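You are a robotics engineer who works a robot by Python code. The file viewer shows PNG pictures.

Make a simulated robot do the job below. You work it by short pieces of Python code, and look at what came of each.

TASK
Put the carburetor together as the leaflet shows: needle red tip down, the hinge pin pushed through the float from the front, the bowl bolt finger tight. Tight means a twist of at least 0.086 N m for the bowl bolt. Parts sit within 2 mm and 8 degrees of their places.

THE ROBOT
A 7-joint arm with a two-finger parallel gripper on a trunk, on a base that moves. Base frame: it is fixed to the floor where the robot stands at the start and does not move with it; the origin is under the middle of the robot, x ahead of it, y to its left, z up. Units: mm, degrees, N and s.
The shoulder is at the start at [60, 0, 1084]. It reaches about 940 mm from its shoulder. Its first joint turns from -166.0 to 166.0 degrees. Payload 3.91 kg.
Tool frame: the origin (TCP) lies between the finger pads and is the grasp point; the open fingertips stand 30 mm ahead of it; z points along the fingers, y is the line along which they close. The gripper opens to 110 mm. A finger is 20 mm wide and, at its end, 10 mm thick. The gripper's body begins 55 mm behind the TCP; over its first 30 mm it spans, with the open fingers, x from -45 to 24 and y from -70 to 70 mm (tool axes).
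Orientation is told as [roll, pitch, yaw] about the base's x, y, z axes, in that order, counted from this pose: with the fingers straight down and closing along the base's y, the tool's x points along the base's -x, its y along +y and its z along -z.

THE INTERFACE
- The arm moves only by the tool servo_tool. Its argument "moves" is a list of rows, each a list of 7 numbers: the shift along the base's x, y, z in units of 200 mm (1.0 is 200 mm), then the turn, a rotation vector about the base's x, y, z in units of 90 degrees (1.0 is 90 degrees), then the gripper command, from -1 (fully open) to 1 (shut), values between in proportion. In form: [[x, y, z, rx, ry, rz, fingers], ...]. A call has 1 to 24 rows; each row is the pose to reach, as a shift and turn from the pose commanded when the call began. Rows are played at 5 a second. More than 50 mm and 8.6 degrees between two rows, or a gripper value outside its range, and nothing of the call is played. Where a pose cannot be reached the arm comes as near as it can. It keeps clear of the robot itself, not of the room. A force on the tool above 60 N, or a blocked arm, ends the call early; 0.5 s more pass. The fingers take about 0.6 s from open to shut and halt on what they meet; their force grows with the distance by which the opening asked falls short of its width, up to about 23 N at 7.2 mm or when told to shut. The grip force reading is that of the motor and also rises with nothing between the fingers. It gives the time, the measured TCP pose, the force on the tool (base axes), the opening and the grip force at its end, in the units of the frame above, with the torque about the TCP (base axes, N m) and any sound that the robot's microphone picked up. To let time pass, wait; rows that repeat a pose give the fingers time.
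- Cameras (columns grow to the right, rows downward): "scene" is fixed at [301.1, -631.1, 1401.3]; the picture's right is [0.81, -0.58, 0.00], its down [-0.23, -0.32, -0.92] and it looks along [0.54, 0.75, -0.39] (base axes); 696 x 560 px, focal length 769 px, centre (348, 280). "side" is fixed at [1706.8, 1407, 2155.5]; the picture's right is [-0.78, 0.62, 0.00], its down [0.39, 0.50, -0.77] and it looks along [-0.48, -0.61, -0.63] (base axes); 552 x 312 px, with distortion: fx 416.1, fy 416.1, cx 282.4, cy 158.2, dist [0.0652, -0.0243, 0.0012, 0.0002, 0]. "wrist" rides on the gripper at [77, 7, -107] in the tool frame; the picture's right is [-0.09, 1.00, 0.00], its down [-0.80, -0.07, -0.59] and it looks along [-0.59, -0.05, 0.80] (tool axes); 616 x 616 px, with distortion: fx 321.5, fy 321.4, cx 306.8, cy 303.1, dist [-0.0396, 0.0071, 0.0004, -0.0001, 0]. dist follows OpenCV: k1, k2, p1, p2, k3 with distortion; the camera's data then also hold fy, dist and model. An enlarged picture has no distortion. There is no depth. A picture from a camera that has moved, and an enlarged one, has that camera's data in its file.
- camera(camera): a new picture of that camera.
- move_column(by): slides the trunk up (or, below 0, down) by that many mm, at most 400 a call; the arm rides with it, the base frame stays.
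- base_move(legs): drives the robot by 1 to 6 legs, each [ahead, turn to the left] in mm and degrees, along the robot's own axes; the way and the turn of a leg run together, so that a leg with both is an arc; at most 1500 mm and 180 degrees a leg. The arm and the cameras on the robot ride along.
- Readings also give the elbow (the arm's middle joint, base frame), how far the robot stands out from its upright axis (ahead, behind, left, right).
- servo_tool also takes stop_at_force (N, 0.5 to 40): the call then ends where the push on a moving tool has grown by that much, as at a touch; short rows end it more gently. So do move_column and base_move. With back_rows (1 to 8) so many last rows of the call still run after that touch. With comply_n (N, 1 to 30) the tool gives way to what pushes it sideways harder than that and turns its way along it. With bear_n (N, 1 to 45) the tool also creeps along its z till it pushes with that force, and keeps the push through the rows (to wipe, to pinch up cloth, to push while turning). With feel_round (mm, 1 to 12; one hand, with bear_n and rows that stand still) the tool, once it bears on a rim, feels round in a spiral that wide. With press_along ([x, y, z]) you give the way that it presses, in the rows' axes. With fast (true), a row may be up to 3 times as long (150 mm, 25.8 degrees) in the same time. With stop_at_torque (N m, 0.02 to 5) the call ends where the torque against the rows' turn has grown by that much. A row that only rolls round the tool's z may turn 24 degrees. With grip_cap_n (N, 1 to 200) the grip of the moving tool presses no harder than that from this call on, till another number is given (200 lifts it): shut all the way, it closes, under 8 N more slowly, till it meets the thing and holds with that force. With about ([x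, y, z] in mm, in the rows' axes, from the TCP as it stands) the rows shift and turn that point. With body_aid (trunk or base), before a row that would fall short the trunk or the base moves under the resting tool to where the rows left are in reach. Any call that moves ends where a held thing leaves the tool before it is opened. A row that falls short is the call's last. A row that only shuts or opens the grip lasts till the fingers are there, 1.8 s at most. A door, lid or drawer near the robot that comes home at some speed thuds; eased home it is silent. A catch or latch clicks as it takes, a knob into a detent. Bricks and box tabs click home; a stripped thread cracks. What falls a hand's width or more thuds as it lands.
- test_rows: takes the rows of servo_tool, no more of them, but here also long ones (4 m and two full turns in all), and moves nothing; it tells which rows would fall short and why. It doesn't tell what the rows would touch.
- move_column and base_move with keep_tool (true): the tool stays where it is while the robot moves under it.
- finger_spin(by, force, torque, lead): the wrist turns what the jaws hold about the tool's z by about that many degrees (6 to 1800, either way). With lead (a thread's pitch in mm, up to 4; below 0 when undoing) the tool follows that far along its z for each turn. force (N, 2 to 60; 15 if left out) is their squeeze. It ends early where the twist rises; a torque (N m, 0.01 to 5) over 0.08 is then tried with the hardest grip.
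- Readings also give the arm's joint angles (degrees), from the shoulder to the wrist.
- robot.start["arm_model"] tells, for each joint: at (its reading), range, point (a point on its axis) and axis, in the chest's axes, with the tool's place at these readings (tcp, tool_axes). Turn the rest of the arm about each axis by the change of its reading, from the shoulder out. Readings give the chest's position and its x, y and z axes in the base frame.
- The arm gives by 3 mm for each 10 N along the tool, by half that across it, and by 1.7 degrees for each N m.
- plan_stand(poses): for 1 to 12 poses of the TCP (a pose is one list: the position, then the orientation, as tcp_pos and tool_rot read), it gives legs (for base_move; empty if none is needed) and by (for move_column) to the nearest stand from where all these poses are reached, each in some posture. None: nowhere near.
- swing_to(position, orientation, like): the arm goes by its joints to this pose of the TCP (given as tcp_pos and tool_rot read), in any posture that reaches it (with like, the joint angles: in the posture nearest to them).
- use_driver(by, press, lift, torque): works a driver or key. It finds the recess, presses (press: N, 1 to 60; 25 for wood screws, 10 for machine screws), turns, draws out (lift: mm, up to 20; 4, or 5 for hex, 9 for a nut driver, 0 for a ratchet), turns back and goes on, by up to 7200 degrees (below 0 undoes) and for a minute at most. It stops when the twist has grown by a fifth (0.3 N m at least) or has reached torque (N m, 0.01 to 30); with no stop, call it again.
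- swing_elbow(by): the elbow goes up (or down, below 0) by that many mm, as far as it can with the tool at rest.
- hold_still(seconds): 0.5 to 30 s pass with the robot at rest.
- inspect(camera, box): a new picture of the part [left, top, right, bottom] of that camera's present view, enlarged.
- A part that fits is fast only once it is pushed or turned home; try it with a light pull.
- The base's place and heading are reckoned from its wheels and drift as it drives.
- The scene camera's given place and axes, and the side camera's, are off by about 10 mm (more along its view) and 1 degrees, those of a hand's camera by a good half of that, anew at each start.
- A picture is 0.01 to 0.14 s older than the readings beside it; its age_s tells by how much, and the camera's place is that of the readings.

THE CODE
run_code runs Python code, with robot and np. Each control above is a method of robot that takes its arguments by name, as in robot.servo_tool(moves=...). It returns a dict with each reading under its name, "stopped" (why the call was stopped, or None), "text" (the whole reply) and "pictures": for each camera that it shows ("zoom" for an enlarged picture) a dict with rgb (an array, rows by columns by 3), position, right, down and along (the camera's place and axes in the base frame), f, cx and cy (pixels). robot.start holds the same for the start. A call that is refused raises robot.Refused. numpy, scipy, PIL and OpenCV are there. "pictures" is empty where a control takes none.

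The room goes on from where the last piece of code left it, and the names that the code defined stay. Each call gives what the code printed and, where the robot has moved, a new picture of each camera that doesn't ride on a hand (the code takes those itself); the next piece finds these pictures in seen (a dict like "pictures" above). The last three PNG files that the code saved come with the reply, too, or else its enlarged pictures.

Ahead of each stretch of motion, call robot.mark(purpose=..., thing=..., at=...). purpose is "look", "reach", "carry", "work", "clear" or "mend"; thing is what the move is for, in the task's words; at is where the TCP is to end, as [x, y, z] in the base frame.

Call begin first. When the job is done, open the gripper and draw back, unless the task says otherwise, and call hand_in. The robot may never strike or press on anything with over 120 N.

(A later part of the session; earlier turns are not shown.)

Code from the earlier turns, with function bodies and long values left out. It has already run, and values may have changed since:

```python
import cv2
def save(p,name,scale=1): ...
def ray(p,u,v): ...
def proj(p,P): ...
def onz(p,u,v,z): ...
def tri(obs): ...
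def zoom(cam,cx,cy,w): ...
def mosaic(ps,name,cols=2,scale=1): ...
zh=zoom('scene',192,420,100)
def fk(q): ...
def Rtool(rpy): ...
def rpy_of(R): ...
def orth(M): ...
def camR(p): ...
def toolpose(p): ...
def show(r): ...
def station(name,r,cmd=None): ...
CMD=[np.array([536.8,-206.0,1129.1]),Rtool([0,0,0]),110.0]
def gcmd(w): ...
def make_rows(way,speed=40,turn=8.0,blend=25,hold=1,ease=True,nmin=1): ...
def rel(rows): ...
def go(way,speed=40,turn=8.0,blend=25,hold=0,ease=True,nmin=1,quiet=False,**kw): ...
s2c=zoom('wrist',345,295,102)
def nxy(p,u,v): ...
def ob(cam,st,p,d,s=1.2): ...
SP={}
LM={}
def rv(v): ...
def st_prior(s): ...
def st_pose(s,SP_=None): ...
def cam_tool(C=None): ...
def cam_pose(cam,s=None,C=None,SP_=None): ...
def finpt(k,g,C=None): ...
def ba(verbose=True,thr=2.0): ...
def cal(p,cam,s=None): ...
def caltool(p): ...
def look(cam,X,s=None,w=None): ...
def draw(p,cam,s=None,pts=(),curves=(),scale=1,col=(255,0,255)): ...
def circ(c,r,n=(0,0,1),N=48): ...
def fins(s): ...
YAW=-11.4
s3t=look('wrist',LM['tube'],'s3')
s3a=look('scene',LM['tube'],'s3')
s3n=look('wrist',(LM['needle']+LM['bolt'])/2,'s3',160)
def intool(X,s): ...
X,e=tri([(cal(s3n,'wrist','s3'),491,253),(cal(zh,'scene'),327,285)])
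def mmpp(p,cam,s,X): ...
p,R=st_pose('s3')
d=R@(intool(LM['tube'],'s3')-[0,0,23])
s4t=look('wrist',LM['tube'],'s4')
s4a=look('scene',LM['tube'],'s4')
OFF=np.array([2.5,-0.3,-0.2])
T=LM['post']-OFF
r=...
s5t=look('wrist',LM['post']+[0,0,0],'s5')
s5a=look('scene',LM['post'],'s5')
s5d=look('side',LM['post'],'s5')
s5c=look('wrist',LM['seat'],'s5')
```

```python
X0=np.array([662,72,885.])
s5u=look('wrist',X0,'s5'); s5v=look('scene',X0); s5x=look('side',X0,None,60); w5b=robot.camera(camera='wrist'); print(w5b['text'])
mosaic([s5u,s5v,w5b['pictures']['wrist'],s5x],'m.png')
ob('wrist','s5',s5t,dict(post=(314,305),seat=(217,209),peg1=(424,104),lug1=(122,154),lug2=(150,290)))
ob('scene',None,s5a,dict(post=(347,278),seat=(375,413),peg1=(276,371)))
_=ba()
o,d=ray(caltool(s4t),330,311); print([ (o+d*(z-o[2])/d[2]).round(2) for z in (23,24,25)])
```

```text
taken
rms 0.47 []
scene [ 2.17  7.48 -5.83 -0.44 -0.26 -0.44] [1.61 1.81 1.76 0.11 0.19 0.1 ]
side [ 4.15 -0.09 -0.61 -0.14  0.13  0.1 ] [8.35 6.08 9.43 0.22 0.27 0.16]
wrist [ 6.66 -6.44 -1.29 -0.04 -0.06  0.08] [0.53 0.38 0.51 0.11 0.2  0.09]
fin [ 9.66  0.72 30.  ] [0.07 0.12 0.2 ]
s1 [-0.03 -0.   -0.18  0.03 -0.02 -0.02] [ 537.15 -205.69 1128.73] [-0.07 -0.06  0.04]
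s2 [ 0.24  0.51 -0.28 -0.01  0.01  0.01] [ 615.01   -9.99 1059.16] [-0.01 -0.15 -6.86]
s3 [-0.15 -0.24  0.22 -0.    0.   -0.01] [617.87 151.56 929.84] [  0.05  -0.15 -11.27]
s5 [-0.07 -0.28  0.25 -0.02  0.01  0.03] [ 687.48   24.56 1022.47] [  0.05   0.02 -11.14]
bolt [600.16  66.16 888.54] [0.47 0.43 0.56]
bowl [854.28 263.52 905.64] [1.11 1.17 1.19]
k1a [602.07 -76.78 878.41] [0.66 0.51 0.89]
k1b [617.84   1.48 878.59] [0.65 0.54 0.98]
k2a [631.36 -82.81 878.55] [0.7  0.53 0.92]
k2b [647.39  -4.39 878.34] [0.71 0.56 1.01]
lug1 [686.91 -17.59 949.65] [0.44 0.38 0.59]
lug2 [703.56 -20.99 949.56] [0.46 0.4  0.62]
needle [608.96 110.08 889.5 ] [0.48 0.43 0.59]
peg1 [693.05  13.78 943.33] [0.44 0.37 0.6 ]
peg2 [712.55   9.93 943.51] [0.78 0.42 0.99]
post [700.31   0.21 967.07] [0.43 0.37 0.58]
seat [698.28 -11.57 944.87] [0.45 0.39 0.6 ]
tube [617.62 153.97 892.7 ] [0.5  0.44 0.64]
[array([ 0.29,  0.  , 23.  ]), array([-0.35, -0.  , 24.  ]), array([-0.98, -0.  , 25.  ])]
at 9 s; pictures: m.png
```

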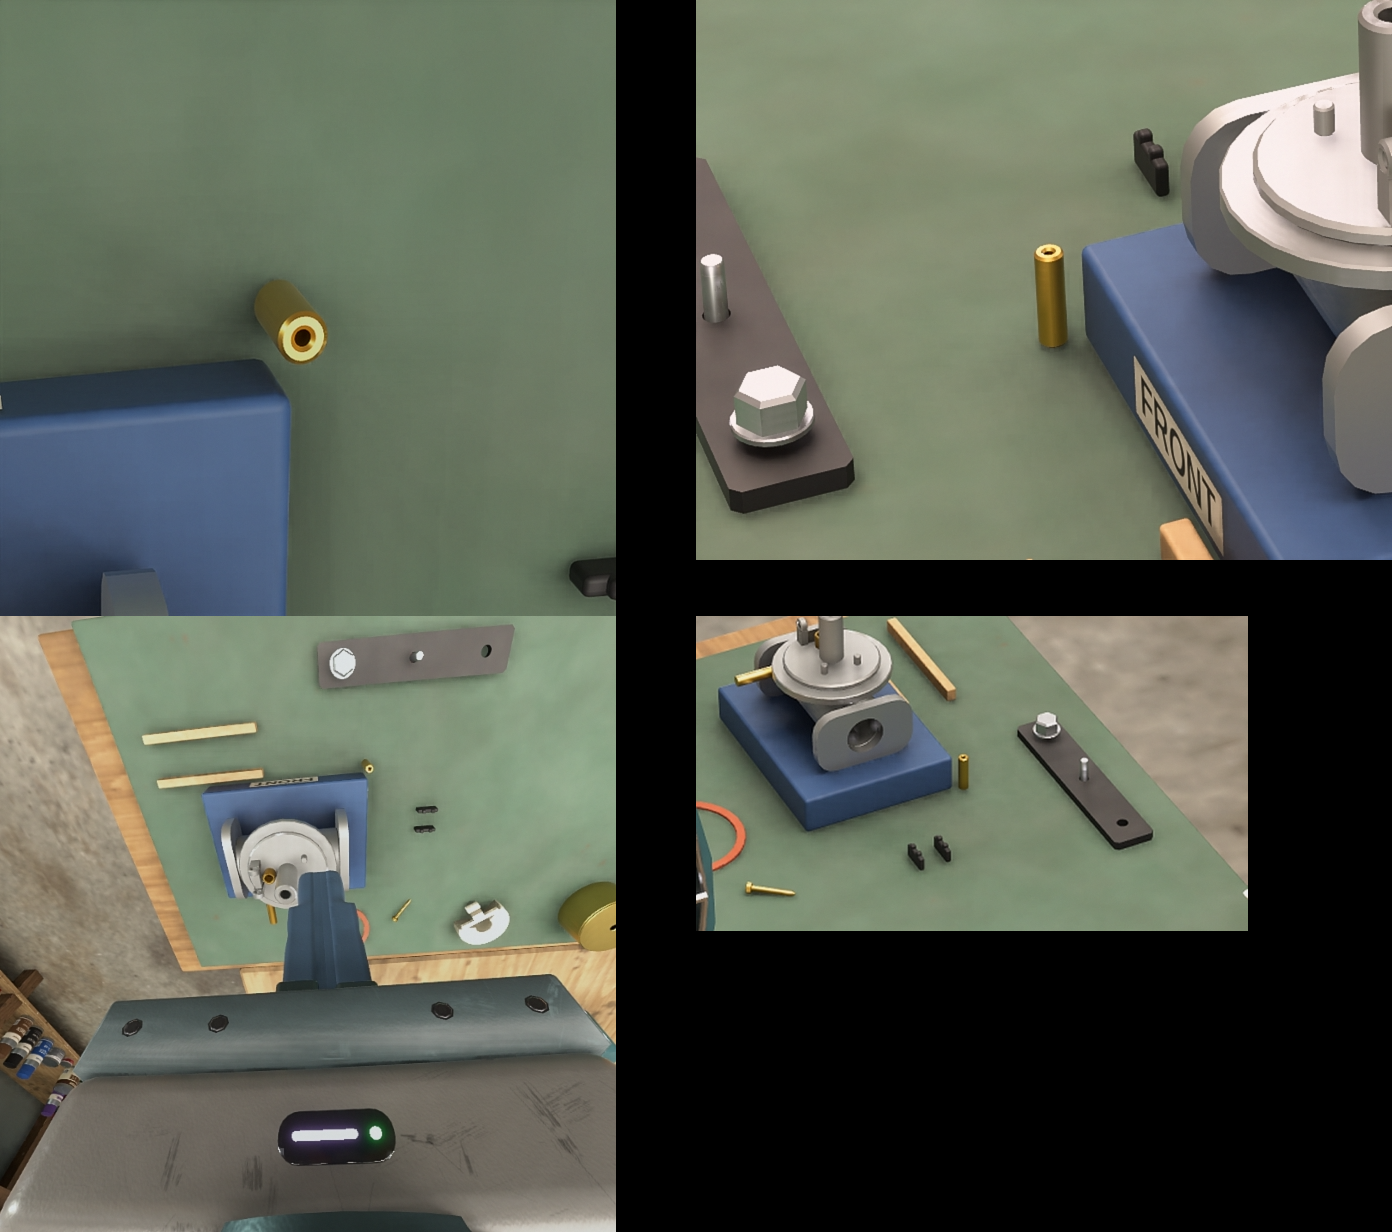

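```python
bdir=np.array([np.cos(np.radians(YAW)),np.sin(np.radians(YAW)),0]); ldir=np.array([-bdir[1],bdir[0],0])
def body(X):
    d=np.array(X)-LM['post']; return np.array([d@bdir,d@ldir,X[2]])
def unbody(b,l,z):
    X=LM['post']+b*bdir+l*ldir; X[2]=z; return X
Tt,e=tri([(cal(s5u,'wrist','s5'),303,338),(cal(s5v,'scene'),353,251)]); print('tube top',Tt,e,body(Tt))
Bc,e=tri([(cal(s5u,'wrist','s5'),289,400),(cal(s5v,'scene'),388,247)]); print('block corner',Bc,e,body(Bc))
for k in ('seat','lug1','lug2','peg1','peg2'): print(k,body(LM[k]).round(2))
s5p=zoom('wrist',400,295,102); s5f=zoom('wrist',482,305,102)
s5L=zoom('wrist',320,275,102)
mosaic([s5p,s5f,s5L],'m.png',3)
```

```text
tube top [662.76016342  70.06411447 892.44267427] [0.01, 0.01] [-50.61292433  61.05443563 892.44267427]
block corner [669.12581304  67.28382777 892.46581947] [0.03, 0.03] [-43.82331742  59.58721809 892.46581947]
seat [  0.34 -11.95 944.87]
lug1 [ -9.61 -20.1  949.65]
lug2 [  7.38 -20.13 949.56]
peg1 [ -9.8   11.87 943.33]
peg2 [ 10.08  11.95 943.51]
at 9 s; pictures: m.png
```

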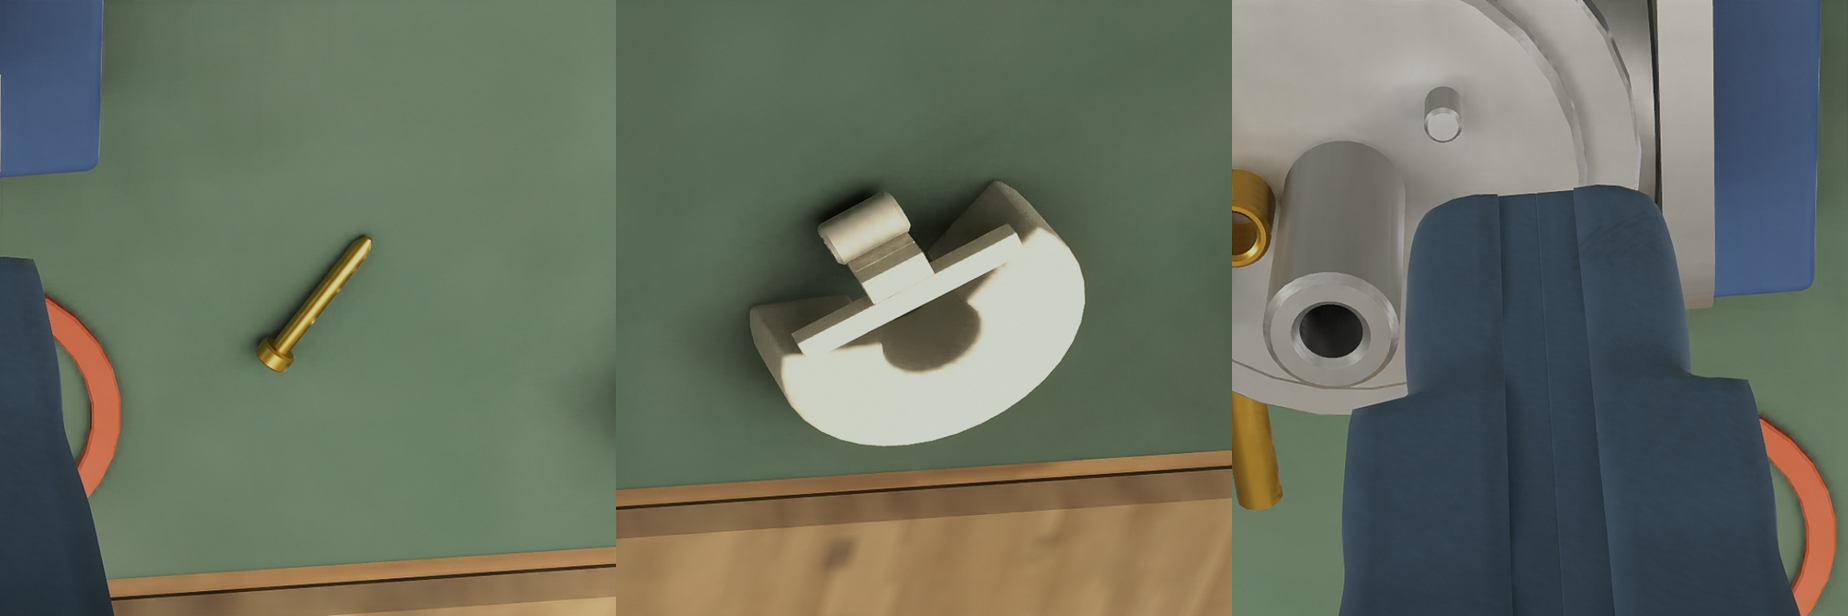

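```python
LM['tube2']=Tt.copy()
ob('wrist','s5',s5u,dict(tube2=(303,338))); ob('scene',None,s5v,dict(tube2=(353,251)))
Rg=Rtool([0,0,YAW-15])
tg=Tt-Rg@np.array([-4.3,0,19])
robot.mark(purpose='mend',thing='brass tube',at=tg.round(1).tolist())
CMD[0]=st_pose('s5')[0].copy(); CMD[1]=st_pose('s5')[1].copy()
r=go([([tg[0],tg[1],990],Rg,16),(tg+[0,0,16],None,None)],speed=30,hold=1)
w6=station('s6',r,tuple(CMD))
s6t=look('wrist',Tt,'s6'); s6a=look('scene',Tt,'s6')
mosaic([draw(s6t,'wrist','s6',fins('s6')+[Tt]),draw(s6a,'scene','s6',fins('s6')+[Tt])],'m.png')
for c,p_ in (('wrist',s6t),('scene',s6a)): print(proj(cal(p_,c,'s6'),fins('s6')+[Tt]).round())
```

```text
{'stopped': None, 'clock': 10.6, 'tcp_pos': [658.8, 73.1, 928.0], 'tool_rot': [0.0, 0.1, -26.5], 'contact_force': [0.2, 0.8, 0.1], 'torque': [0.0, 0.0, 0.03], 'grip_width': 16.3, 'finger_force': 0.0, 'joint angles': [-5.1, 26.7, 5.5, 120.8, -4.6, 32.8, 40.6]}
  > joints allow a turn about the tool's z of: [190.0, -270.0]
s6 read [658.8, 73.1, 928.0] [0.0, 0.1, -26.5] | cam [658.27  73.33 928.24] [ -0.14   0.06 -26.49] | g 16.3 | cmd (array([658.91,  71.98, 927.44]), array([  0. ,   0. , -26.4]))
[[199. 197.]
 [221. 393.]
 [417. 180.]
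 [424. 378.]
 [306. 309.]]
[[271. 285.]
 [370. 276.]
 [268. 236.]
 [366. 228.]
 [347. 281.]]
at 11 s; pictures: scene, side, m.png
```

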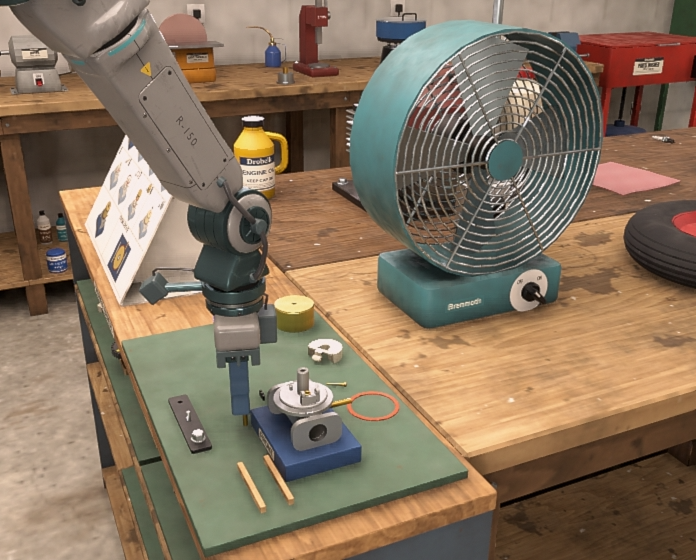

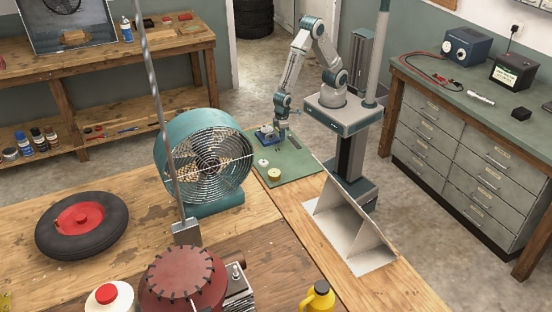

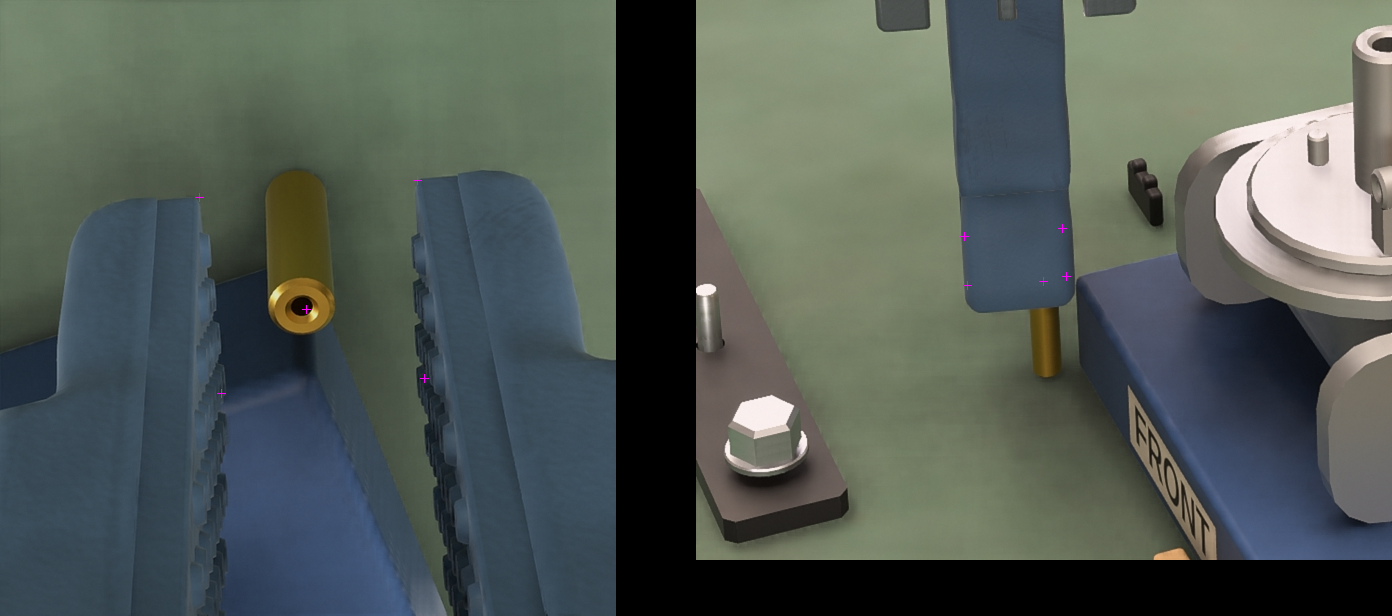

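```python
ob('wrist','s6',s6t,dict(tube2=(302,306)))
_=ba(False)
print(intool(LM['tube2'],'s6'))
p,R=st_pose('s6'); d=R@(intool(LM['tube2'],'s6')-[-4.3,0,19]); print(d)
print([body(f+d).round(1) for f in fins('s6')])
r=go([(CMD[0]+d*[1,1,.3],None,None),(CMD[0]+d,None,12.5)],speed=5,blend=3,stop_at_force=5)
w7=station('s7',r,tuple(CMD))
s7t=look('wrist',Tt,'s7'); s7a=look('scene',Tt,'s7')
mosaic([draw(s7t,'wrist','s7',fins('s7')+[Tt]),draw(s7a,'scene','s7',fins('s7')+[Tt])],'m.png')
for c,p_ in (('wrist',s7t),('scene',s7a)): print(proj(cal(p_,c,'s7'),fins('s7')+[Tt]).round())
```

```text
rms 0.46 []
[-5.00178037 -1.24360721 35.76938671]
[  0.04416589  -1.43307871 -16.76889143]
[array([-66.5,  56.1, 881.4]), array([-47.8,  51.1, 881.4]), array([-61.9,  73.2, 881.4]), array([-43.2,  68.2, 881.4])]
{'stopped': None, 'clock': 12.0, 'tcp_pos': [659.0, 70.4, 908.9], 'tool_rot': [0.0, 0.1, -26.5], 'contact_force': [-0.2, 0.3, 0.6], 'torque': [-0.03, 0.01, 0.01], 'grip_width': 13.3, 'finger_force': 0.1, 'joint angles': [-5.1, 28.7, 5.2, 121.3, -4.9, 30.3, 40.5]}
  > joints allow a turn about the tool's z of: [190.0, -270.0]
s7 read [659.0, 70.4, 908.9] [0.0, 0.1, -26.5] | cam [659.17  71.69 910.9 ] [ -0.02   0.   -26.47] | g 13.3 | cmd (array([658.95,  70.54, 910.67]), array([  0. ,   0. , -26.4]))
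[[193.  94.]
 [214. 290.]
 [374.  79.]
 [383. 277.]
 [309. 309.]]
[[284. 363.]
 [382. 354.]
 [281. 321.]
 [378. 313.]
 [347. 280.]]
at 12 s; pictures: scene, side, m.png
```

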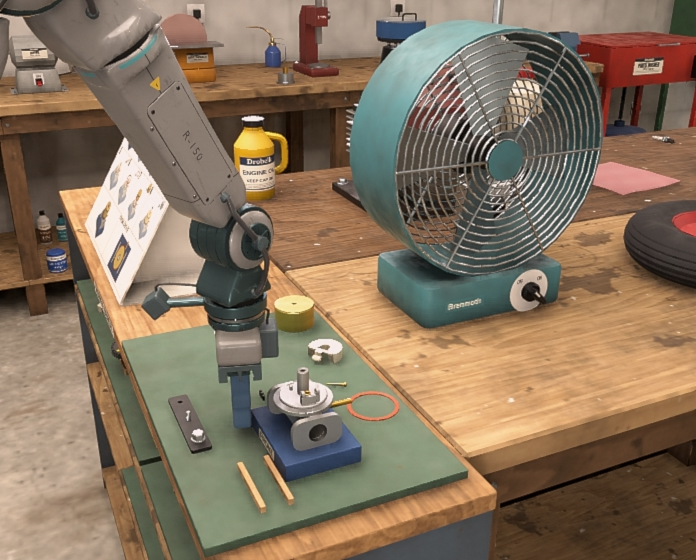

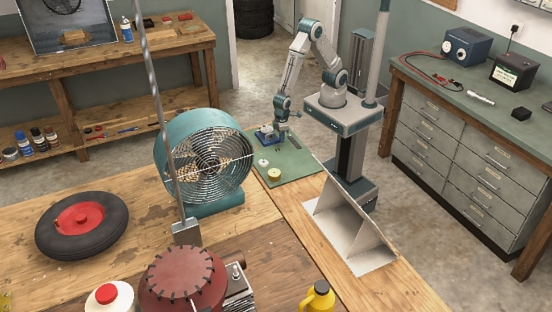

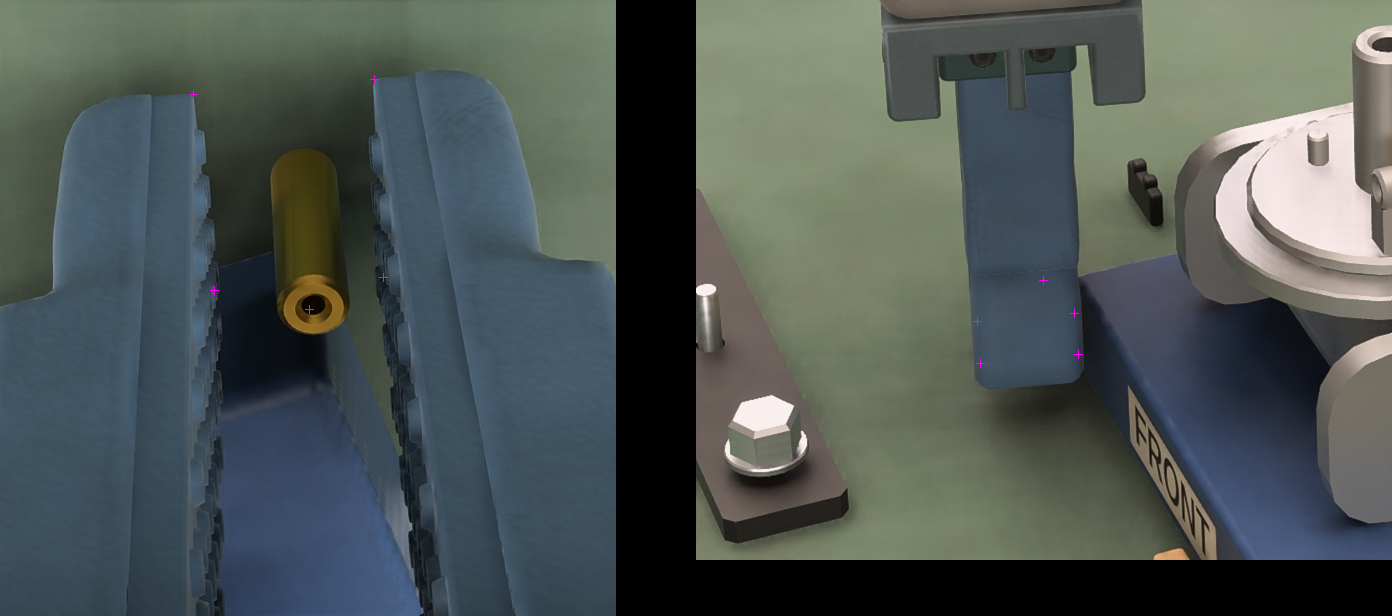

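```python
r=go([(CMD[0],None,0)],grip_cap_n=10)
g0=zoom('wrist',320,275,102)
r=go([(CMD[0]+[0,0,35],None,None)],speed=18,hold=1)
w8=station('s8',r,tuple(CMD))
g1=zoom('wrist',320,275,102); s8a=look('scene',CMD[0]-[0,0,35],'s8')
mosaic([g0,g1,s8a],'m.png',3)
```

```text
{'stopped': None, 'clock': 13.2, 'tcp_pos': [659.4, 70.4, 911.6], 'tool_rot': [0.0, 0.0, -26.5], 'contact_force': [-0.4, 0.2, 0.3], 'torque': [-0.02, 0.05, 0.02], 'grip_width': 4.6, 'finger_force': 9.7, 'joint angles': [-5.2, 28.7, 5.1, 121.2, -4.9, 30.4, 40.6]}
  > mean force: [-0.24, -0.04, 0.14]
  > joints allow a turn about the tool's z of: [190.0, -270.0]
{'stopped': None, 'clock': 14.2, 'tcp_pos': [658.2, 70.7, 945.1], 'tool_rot': [0.0, 0.0, -26.5], 'contact_force': [-1.1, -0.4, 2.0], 'torque': [0.0, -0.01, 0.02], 'grip_width': 4.6, 'finger_force': 10.2, 'joint angles': [-4.7, 24.4, 5.7, 120.6, -4.1, 35.2, 39.8]}
  > joints allow a turn about the tool's z of: [190.0, -270.0]
s8 read [658.2, 70.7, 945.1] [0.0, 0.0, -26.5] | cam [658.36  68.86 945.46] [ -0.14  -0.03 -26.57] | g 4.6 | cmd (array([658.95,  70.54, 945.67]), array([  0. ,   0. , -26.4]))
at 14 s; pictures: scene, side
```

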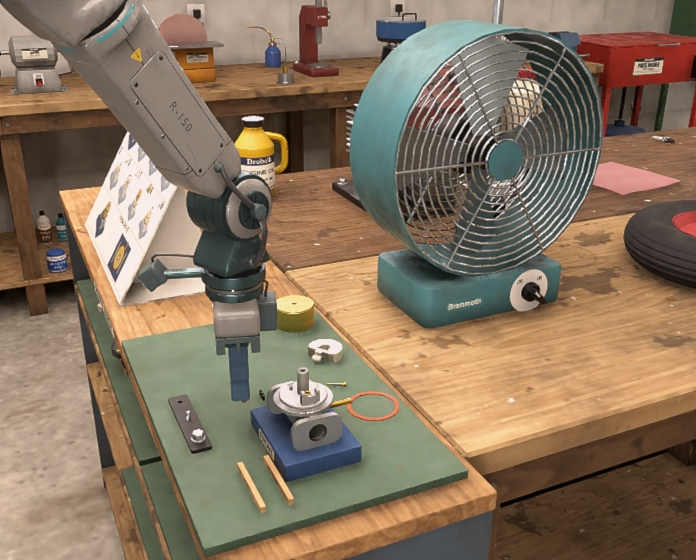

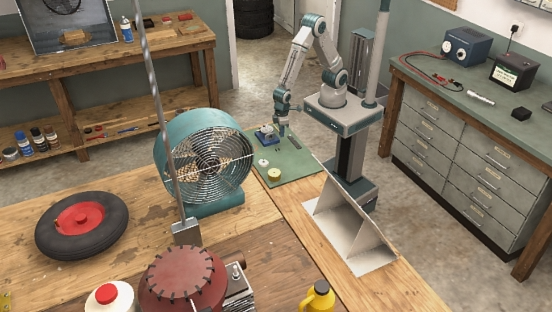

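View /workdir/runs/start0/m.png

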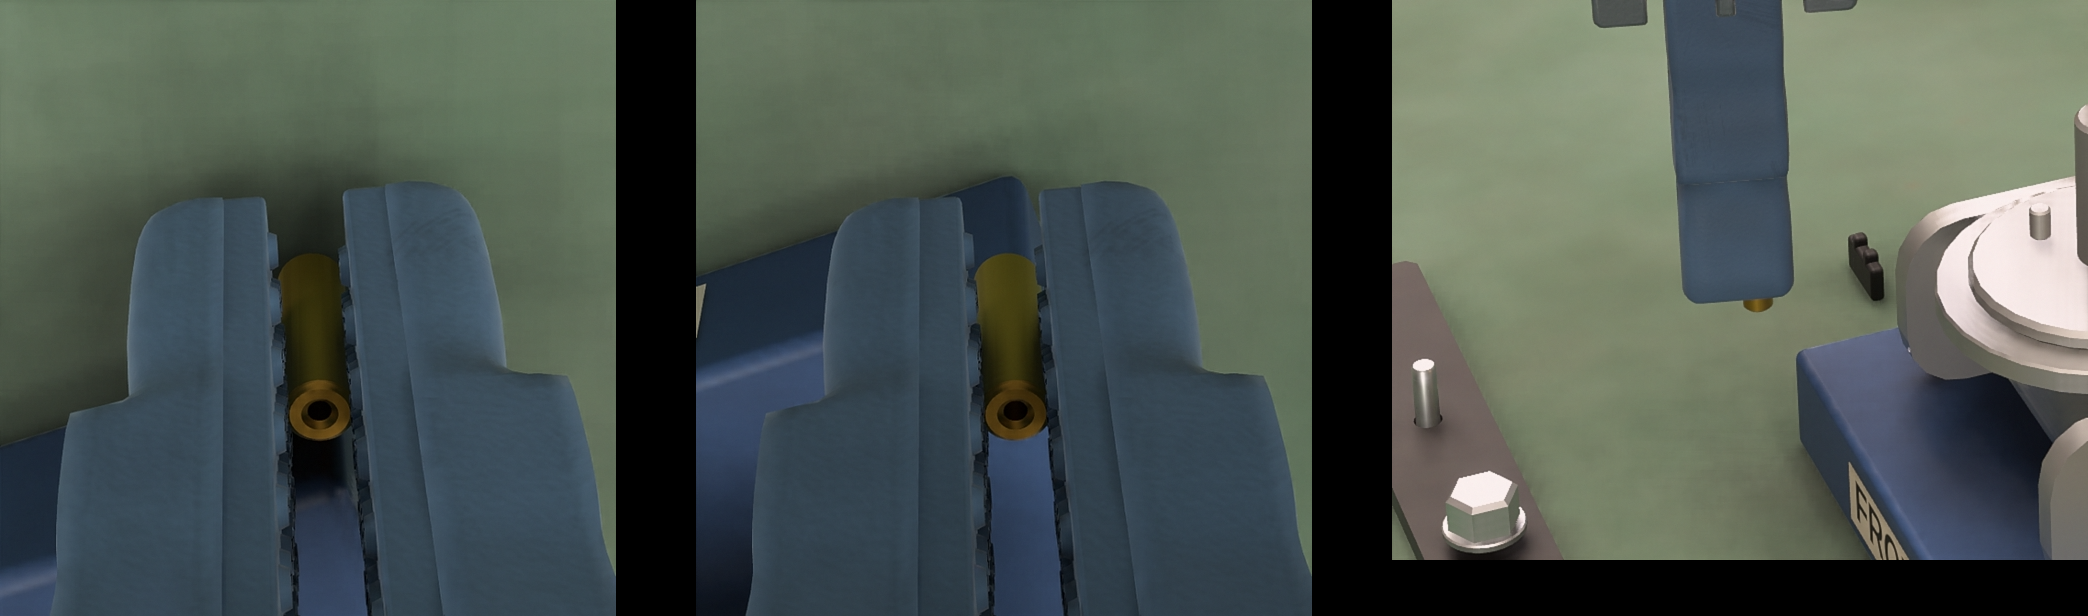

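```python
ob('wrist','s7',s7t,dict(tube2=(314,306))); _=ba(False)
tt=intool(LM['tube2'],'s7'); print(tt)
o,d=ray(caltool(g1),320,412); tt=o+d*(tt[2]-o[2])/d[2]; print(tt)
tb=tt+[0,0,20]
tg=LM['post']+[0,0,4]-CMD[1]@tb
robot.mark(purpose='carry',thing='brass tube',at=(tg-[0,0,11]).round(1).tolist())
r=go([([CMD[0][0]+8,CMD[0][1]-16,995],None,None),(tg+[-7,12,8],None,None),(tg,None,None)],speed=24,blend=20,hold=1)
w9=station('s9',r,tuple(CMD))
s9t=zoom('wrist',320,275,102); s9a=look('scene',LM['post'],'s9'); s9d=look('side',LM['post'],None,46)
lmk=[LM[k] for k in ('post','seat','lug1','lug2','peg1')]
mosaic([draw(s9t,'wrist','s9',lmk),draw(s9a,'scene','s9',fins('s9')+lmk),s9d,w9],'m.png')
```

```text
rms 0.45 []
[-3.58183157  1.13948673 17.60535233]
[-3.18145317 -0.0223882  17.60535233]
{'stopped': None, 'clock': 15.9, 'tcp_pos': [698.2, 0.6, 1008.8], 'tool_rot': [0.0, 0.1, -26.5], 'contact_force': [1.1, 0.2, 0.5], 'torque': [0.01, 0.0, 0.01], 'grip_width': 4.6, 'finger_force': 10.1, 'joint angles': [3.6, 21.6, 4.3, 111.2, -2.2, 47.5, 28.5]}
  > joints allow a turn about the tool's z of: [200.0, -250.0]
s9 read [698.2, 0.6, 1008.8] [0.0, 0.1, -26.5] | cam [ 698.66    0.81 1009.26] [ -0.08   0.04 -26.48] | g 4.6 | cmd (array([ 697.43,    1.66, 1008.58]), array([  0. ,   0. , -26.4]))
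at 16 s; pictures: scene, side, m.png
```

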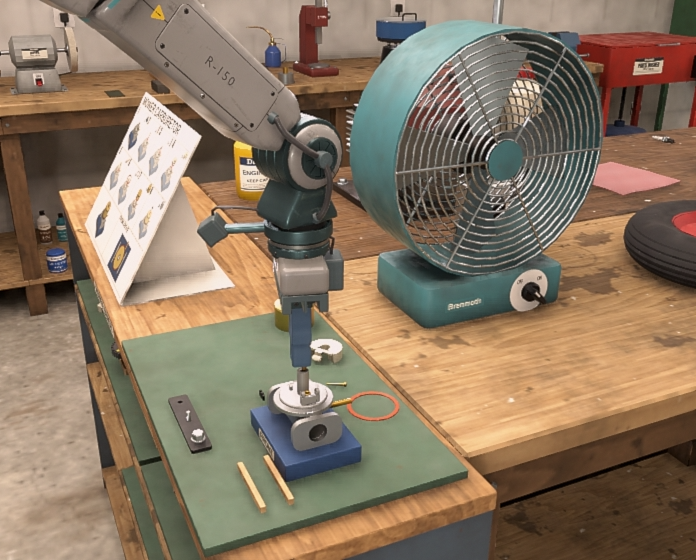

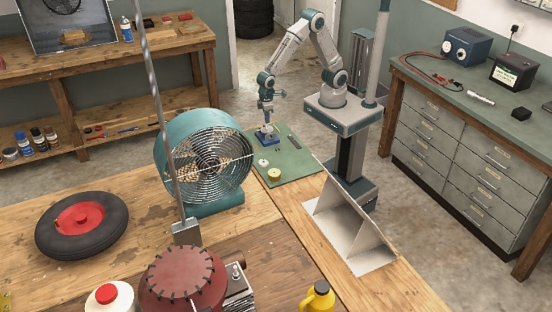

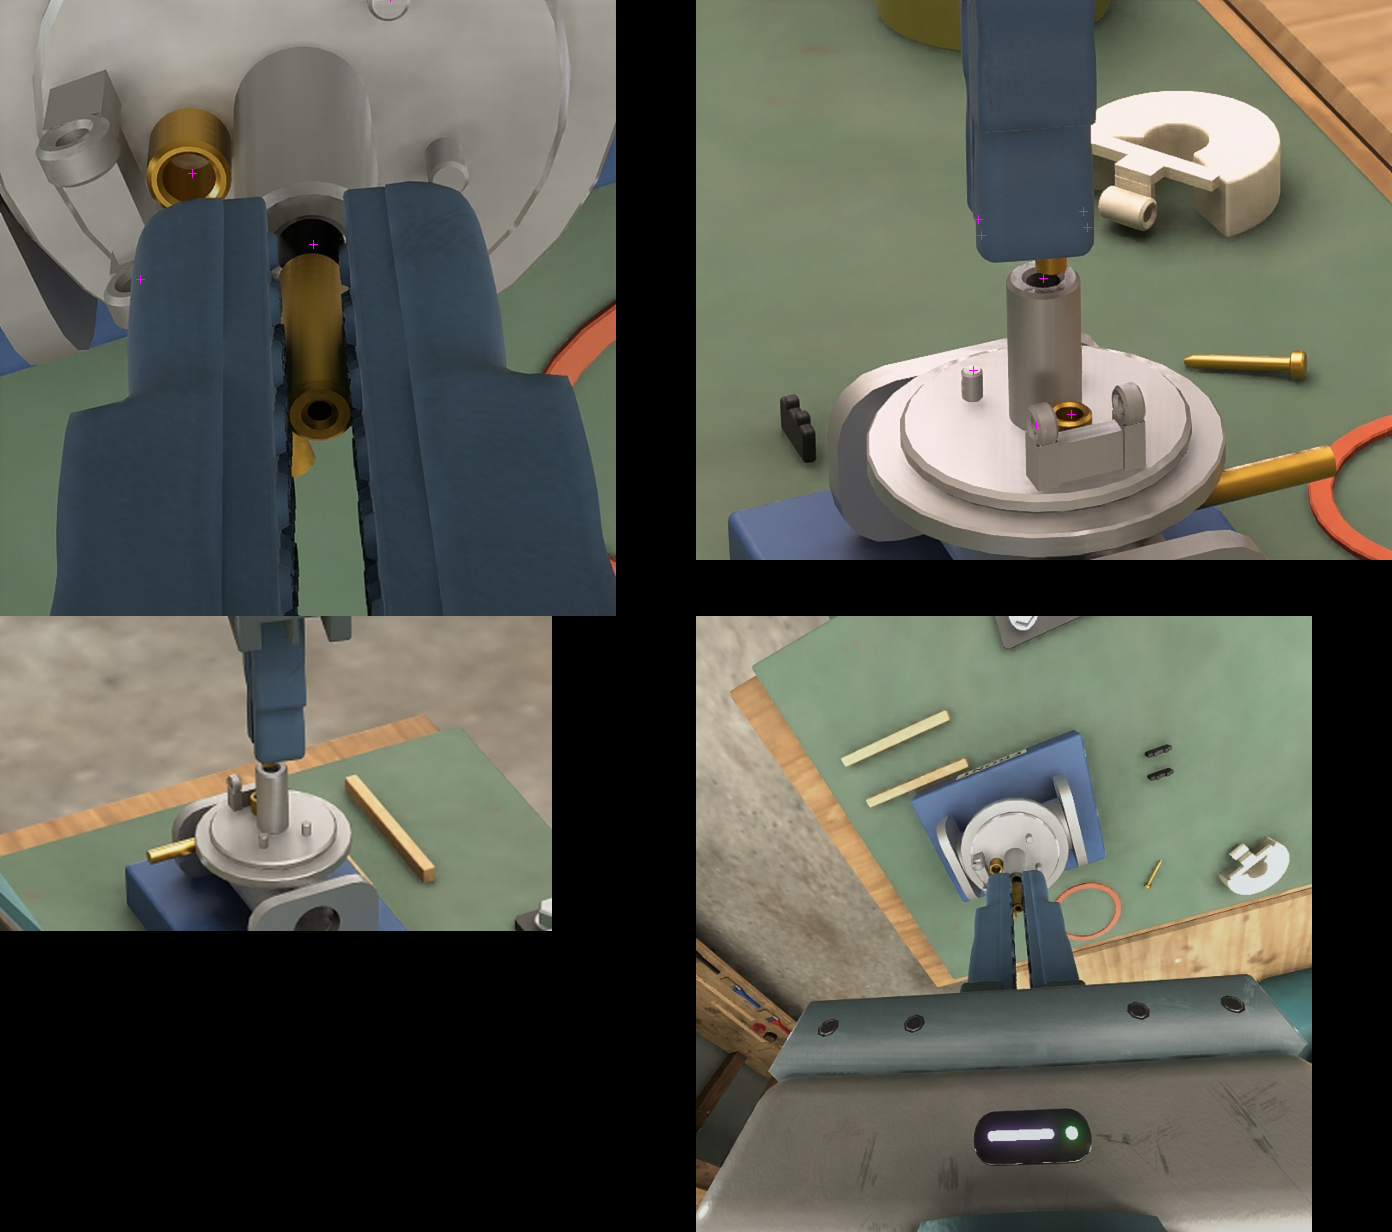

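```python
s9p=zoom('wrist',457,258,102); s9f=zoom('wrist',558,250,102); s9g=zoom('wrist',392,295,102); s9k=zoom('wrist',208,140,150); s9c=zoom('wrist',318,232,120)
ob('wrist','s9',s9t,dict(seat=(188,179),lug1=(71,136)))
ob('wrist','s9',s9t,dict(post=(311,246),peg1=(389,3)),2)
_=ba(False); print(SP['s9'])
X,e=tri([(cal(s9t,'wrist','s9'),310,278),(cal(s9a,'scene'),355,267)]); print(X-LM['post'],e,intool(X,'s9'),intool(LM['post'],'s9'))
p,R=st_pose('s9'); Xb=p+R@tb
cv=[circ(Xb+[0,0,.4],2.85),circ(Xb+[0,0,19.6],2.85),circ(LM['post'],4.1),circ(LM['post']-[0,0,1],3.15)]
a=draw(s9t,'wrist','s9',curves=cv,scale=2)[300:950,300:950]; b=draw(s9a,'scene',curves=cv,scale=4)[800:1450,1050:1700]
mosaic([a,b,draw(s9k,'wrist','s9',[LM[k] for k in ('k1a','k1b','k2a','k2b')]),s9c],'m.png')
mosaic([s9p,s9f,s9g],'n.png',3)
```

```text
rms 0.51 []
[-0.04491868  0.27263506 -0.2087603   0.01268438  0.01844722  0.0248387 ]
[ 1.28515495 -0.89309305  2.45794549] [0.08, 0.08] [-3.68449989 -0.08983331 39.38049902] [-2.1399082   0.13850539 41.84074949]
at 16 s; pictures: m.png, n.png
```

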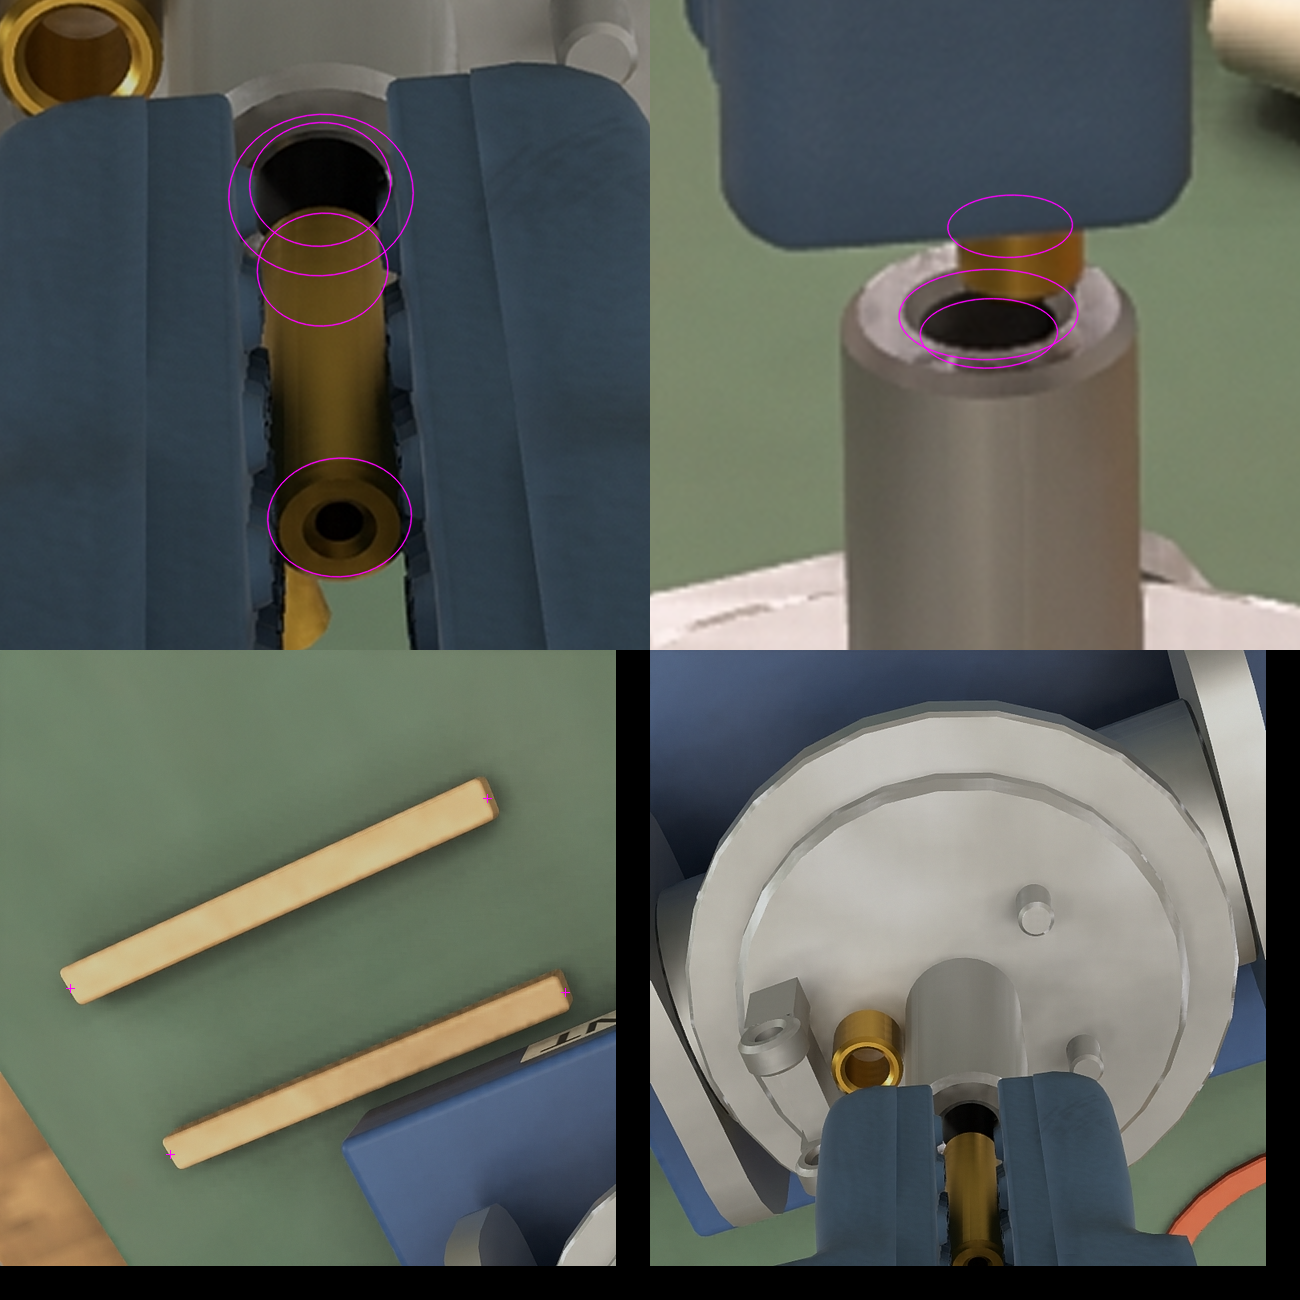

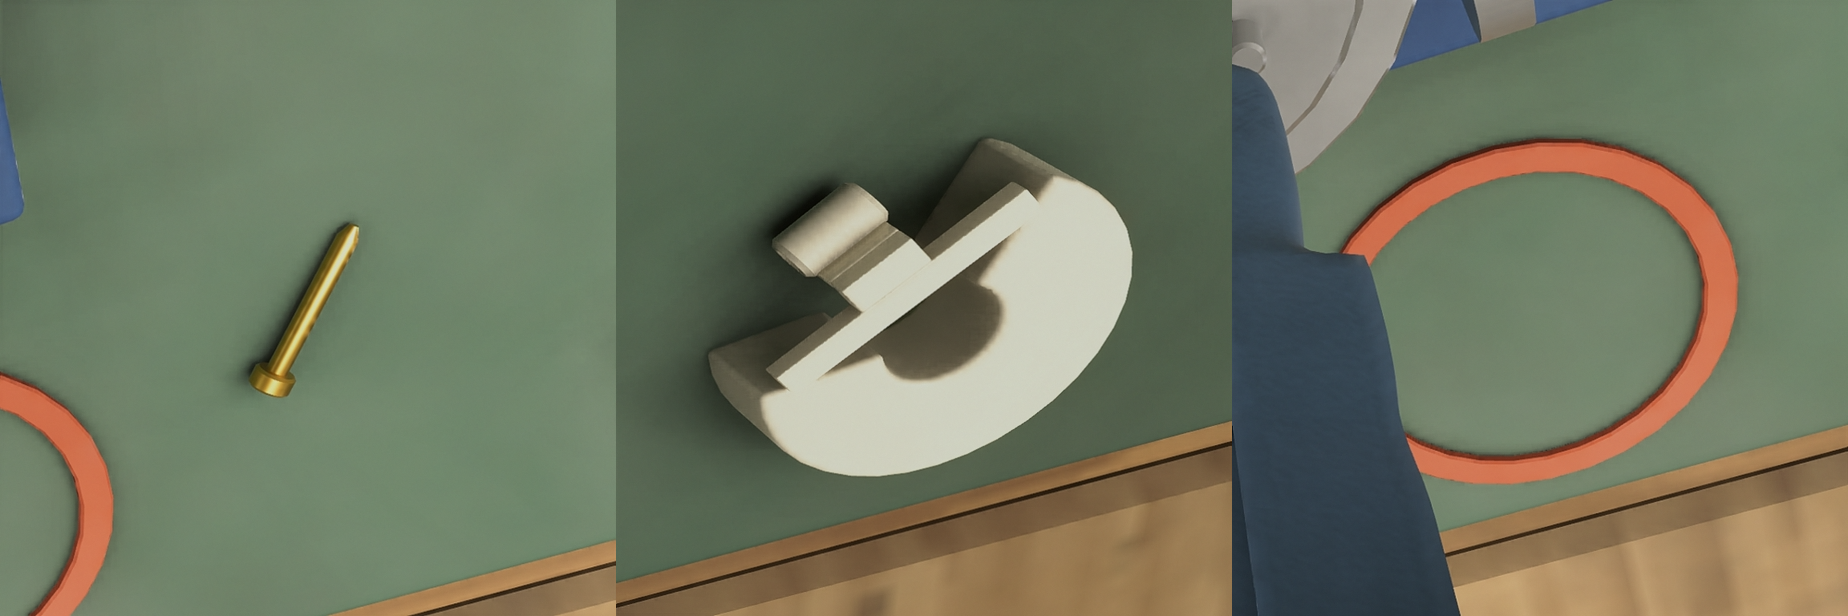

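```python
ob('wrist','s9',s9k,dict(k1a=(69,337),k1b=(487,149),k2a=(170,505),k2b=(565,343)),2.5)
ob('wrist','s9',s9c,dict(peg1=(386,270)))
d=LM['post']-X
c=CMD[0]+[d[0],d[1],0]
r=go([(c+[0,0,-1],None,None),(c+[0,0,-9.8],None,None)],speed=2.2,blend=1,stop_at_force=4)
w10=station('s10',r,tuple(CMD))
s10t=zoom('wrist',320,275,102); s10a=look('scene',LM['post'],'s10')
mosaic([draw(s10t,'wrist','s10',lmk),draw(s10a,'scene','s10',fins('s10')+lmk)],'m.png')
```

```text
{'stopped': "stopped in row 5: the force on the tool changed by as much as was asked; the commanded pose now lies on the row's line, as far along as the tool got", 'clock': 17.4, 'tcp_pos': [697.3, 2.5, 1005.1], 'tool_rot': [0.0, 0.0, -26.5], 'contact_force': [-0.1, -0.9, -0.4], 'torque': [0.0, -0.01, 0.02], 'grip_width': 4.6, 'finger_force': 10.2, 'joint angles': [3.4, 21.6, 4.3, 111.7, -2.3, 46.8, 28.8]}
  > joints allow a turn about the tool's z of: [200.0, -250.0]
  > stopped in row 5: the force on the tool changed by as much as was asked; the commanded pose now lies on the row's line, as far along as the tool got
s10 read [697.3, 2.5, 1005.1] [0.0, 0.0, -26.5] | cam [ 697.59    2.37 1005.51] [ -0.19   0.01 -26.51] | g 4.6 | cmd (array([ 697.3,    2.5, 1005.1]), array([  0. ,   0. , -26.4]))
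at 17 s; pictures: scene, side, m.png
```

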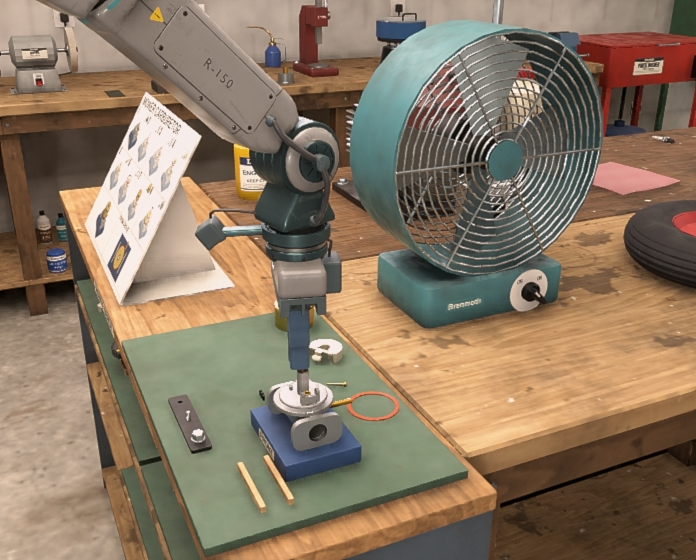

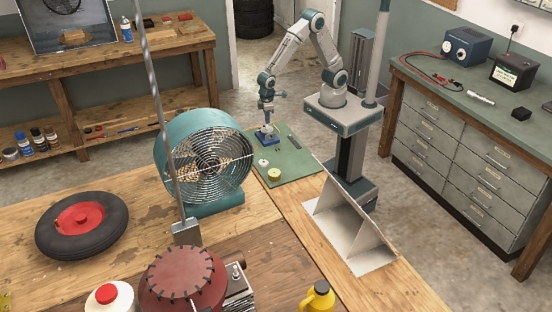

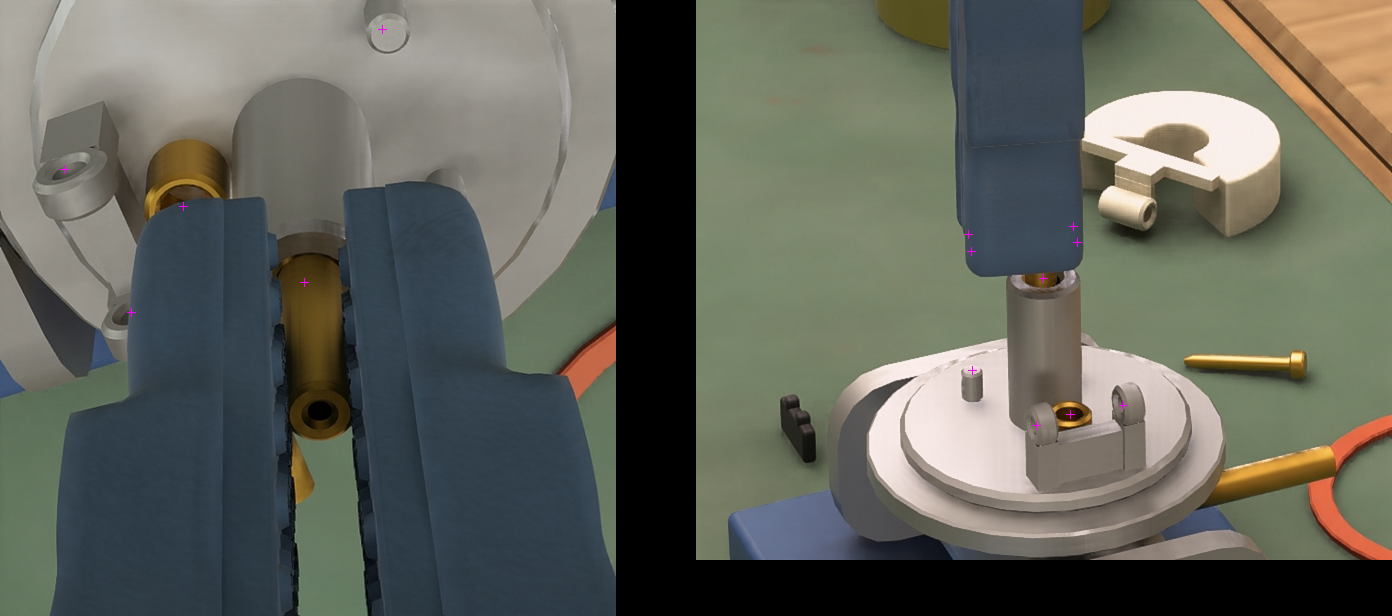

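```python
CMD[0]=np.array([c[0],c[1],1005.2])
def go(way,speed=40,turn=8.0,blend=25,hold=0,ease=True,nmin=1,quiet=False,**kw):
    import re
    rows=make_rows(way,speed,turn,blend,hold,ease,nmin)
    for i in range(0,len(rows),24):
        ch=rows[i:i+24]
        r=robot.servo_tool(moves=rel(ch),**kw)
        if r['stopped']:
            m=re.search(r'row (\d+)',r['stopped']); k=min(int(m.group(1)),len(ch)) if m else len(ch)
            pm=np.array(r['tcp_pos'],float)
            if "row's line" in r['stopped']:
                a=ch[k-2][0] if k>1 else CMD[0]; b=ch[k-1][0]; u=(b-a)/(np.linalg.norm(b-a)+1e-9)
                CMD[0]=b+u*((pm-b)@u)
            else: CMD[0]=pm
            CMD[1]=ch[k-1][1]; CMD[2]=ch[k-1][2]
            break
        CMD[0],CMD[1],CMD[2]=ch[-1]
    if not quiet: show(r)
    return r
def crop(p,u,v,h=75,s=4):
    im=np.asarray(p['rgb'] if isinstance(p,dict) else p).astype(np.uint8)
    M=np.float32([[s,0,-(u-h)*s],[0,s,-(v-h)*s]])
    return cv2.warpAffine(im,M,(int(2*h*s),int(2*h*s)),flags=cv2.INTER_CUBIC)
mosaic([crop(s10a,347,278,50,6),crop(s10t,310,270,75,4)],'m.png')
```

```text
at 17 s; pictures: m.png
```

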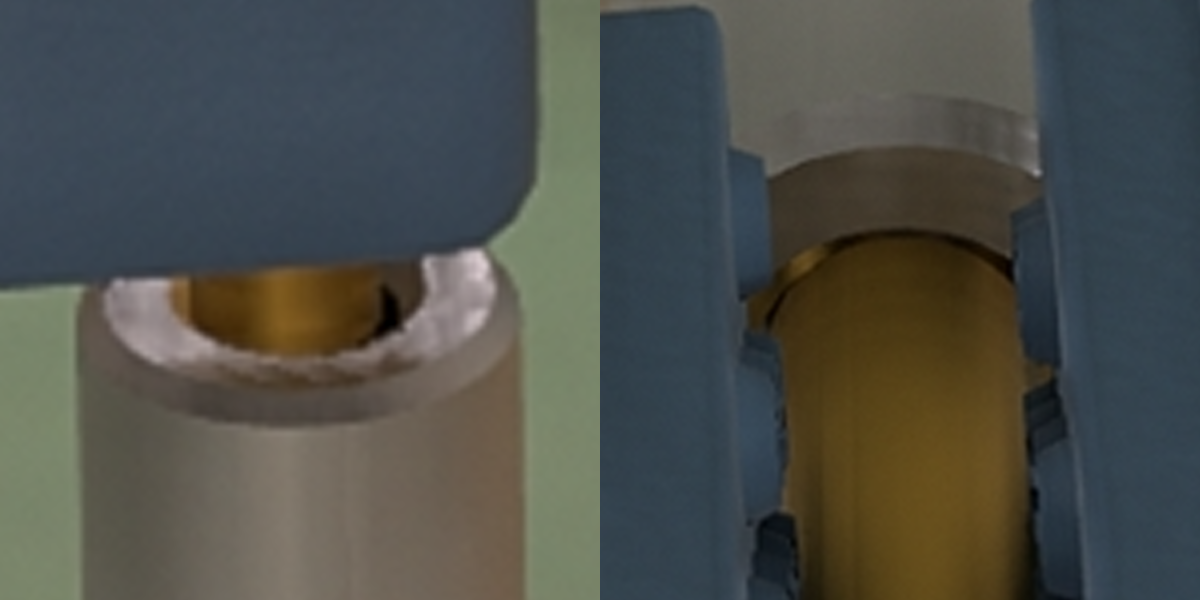

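```python
c=CMD[0]+CMD[1]@np.array([-0.45,0,0])
r=go([(c+[0,0,-0.2],None,None),([c[0],c[1],999.0],None,None)],speed=1.6,blend=.3,stop_at_force=6)
w11=station('s11',r,tuple(CMD))
s11t=zoom('wrist',320,275,102); s11a=look('scene',LM['post'],'s11')
mosaic([draw(s11t,'wrist','s11',lmk),draw(s11a,'scene','s11',fins('s11')+lmk)],'m.png')
```

```text
{'stopped': None, 'clock': 18.9, 'tcp_pos': [697.7, 2.6, 998.4], 'tool_rot': [-0.1, -0.1, -26.5], 'contact_force': [2.3, -0.9, 1.1], 'torque': [-0.05, -0.06, 0.02], 'grip_width': 4.6, 'finger_force': 10.2, 'joint angles': [3.2, 22.0, 4.2, 112.2, -2.4, 45.8, 28.9]}
  > joints allow a turn about the tool's z of: [200.0, -250.0]
s11 read [697.7, 2.6, 998.4] [-0.1, -0.1, -26.5] | cam [ 696.06    2.66 1000.5 ] [ -0.12  -0.14 -26.43] | g 4.6 | cmd (array([696.55,   2.35, 999.  ]), array([  0. ,   0. , -26.4]))
at 19 s; pictures: scene, side, m.png
```

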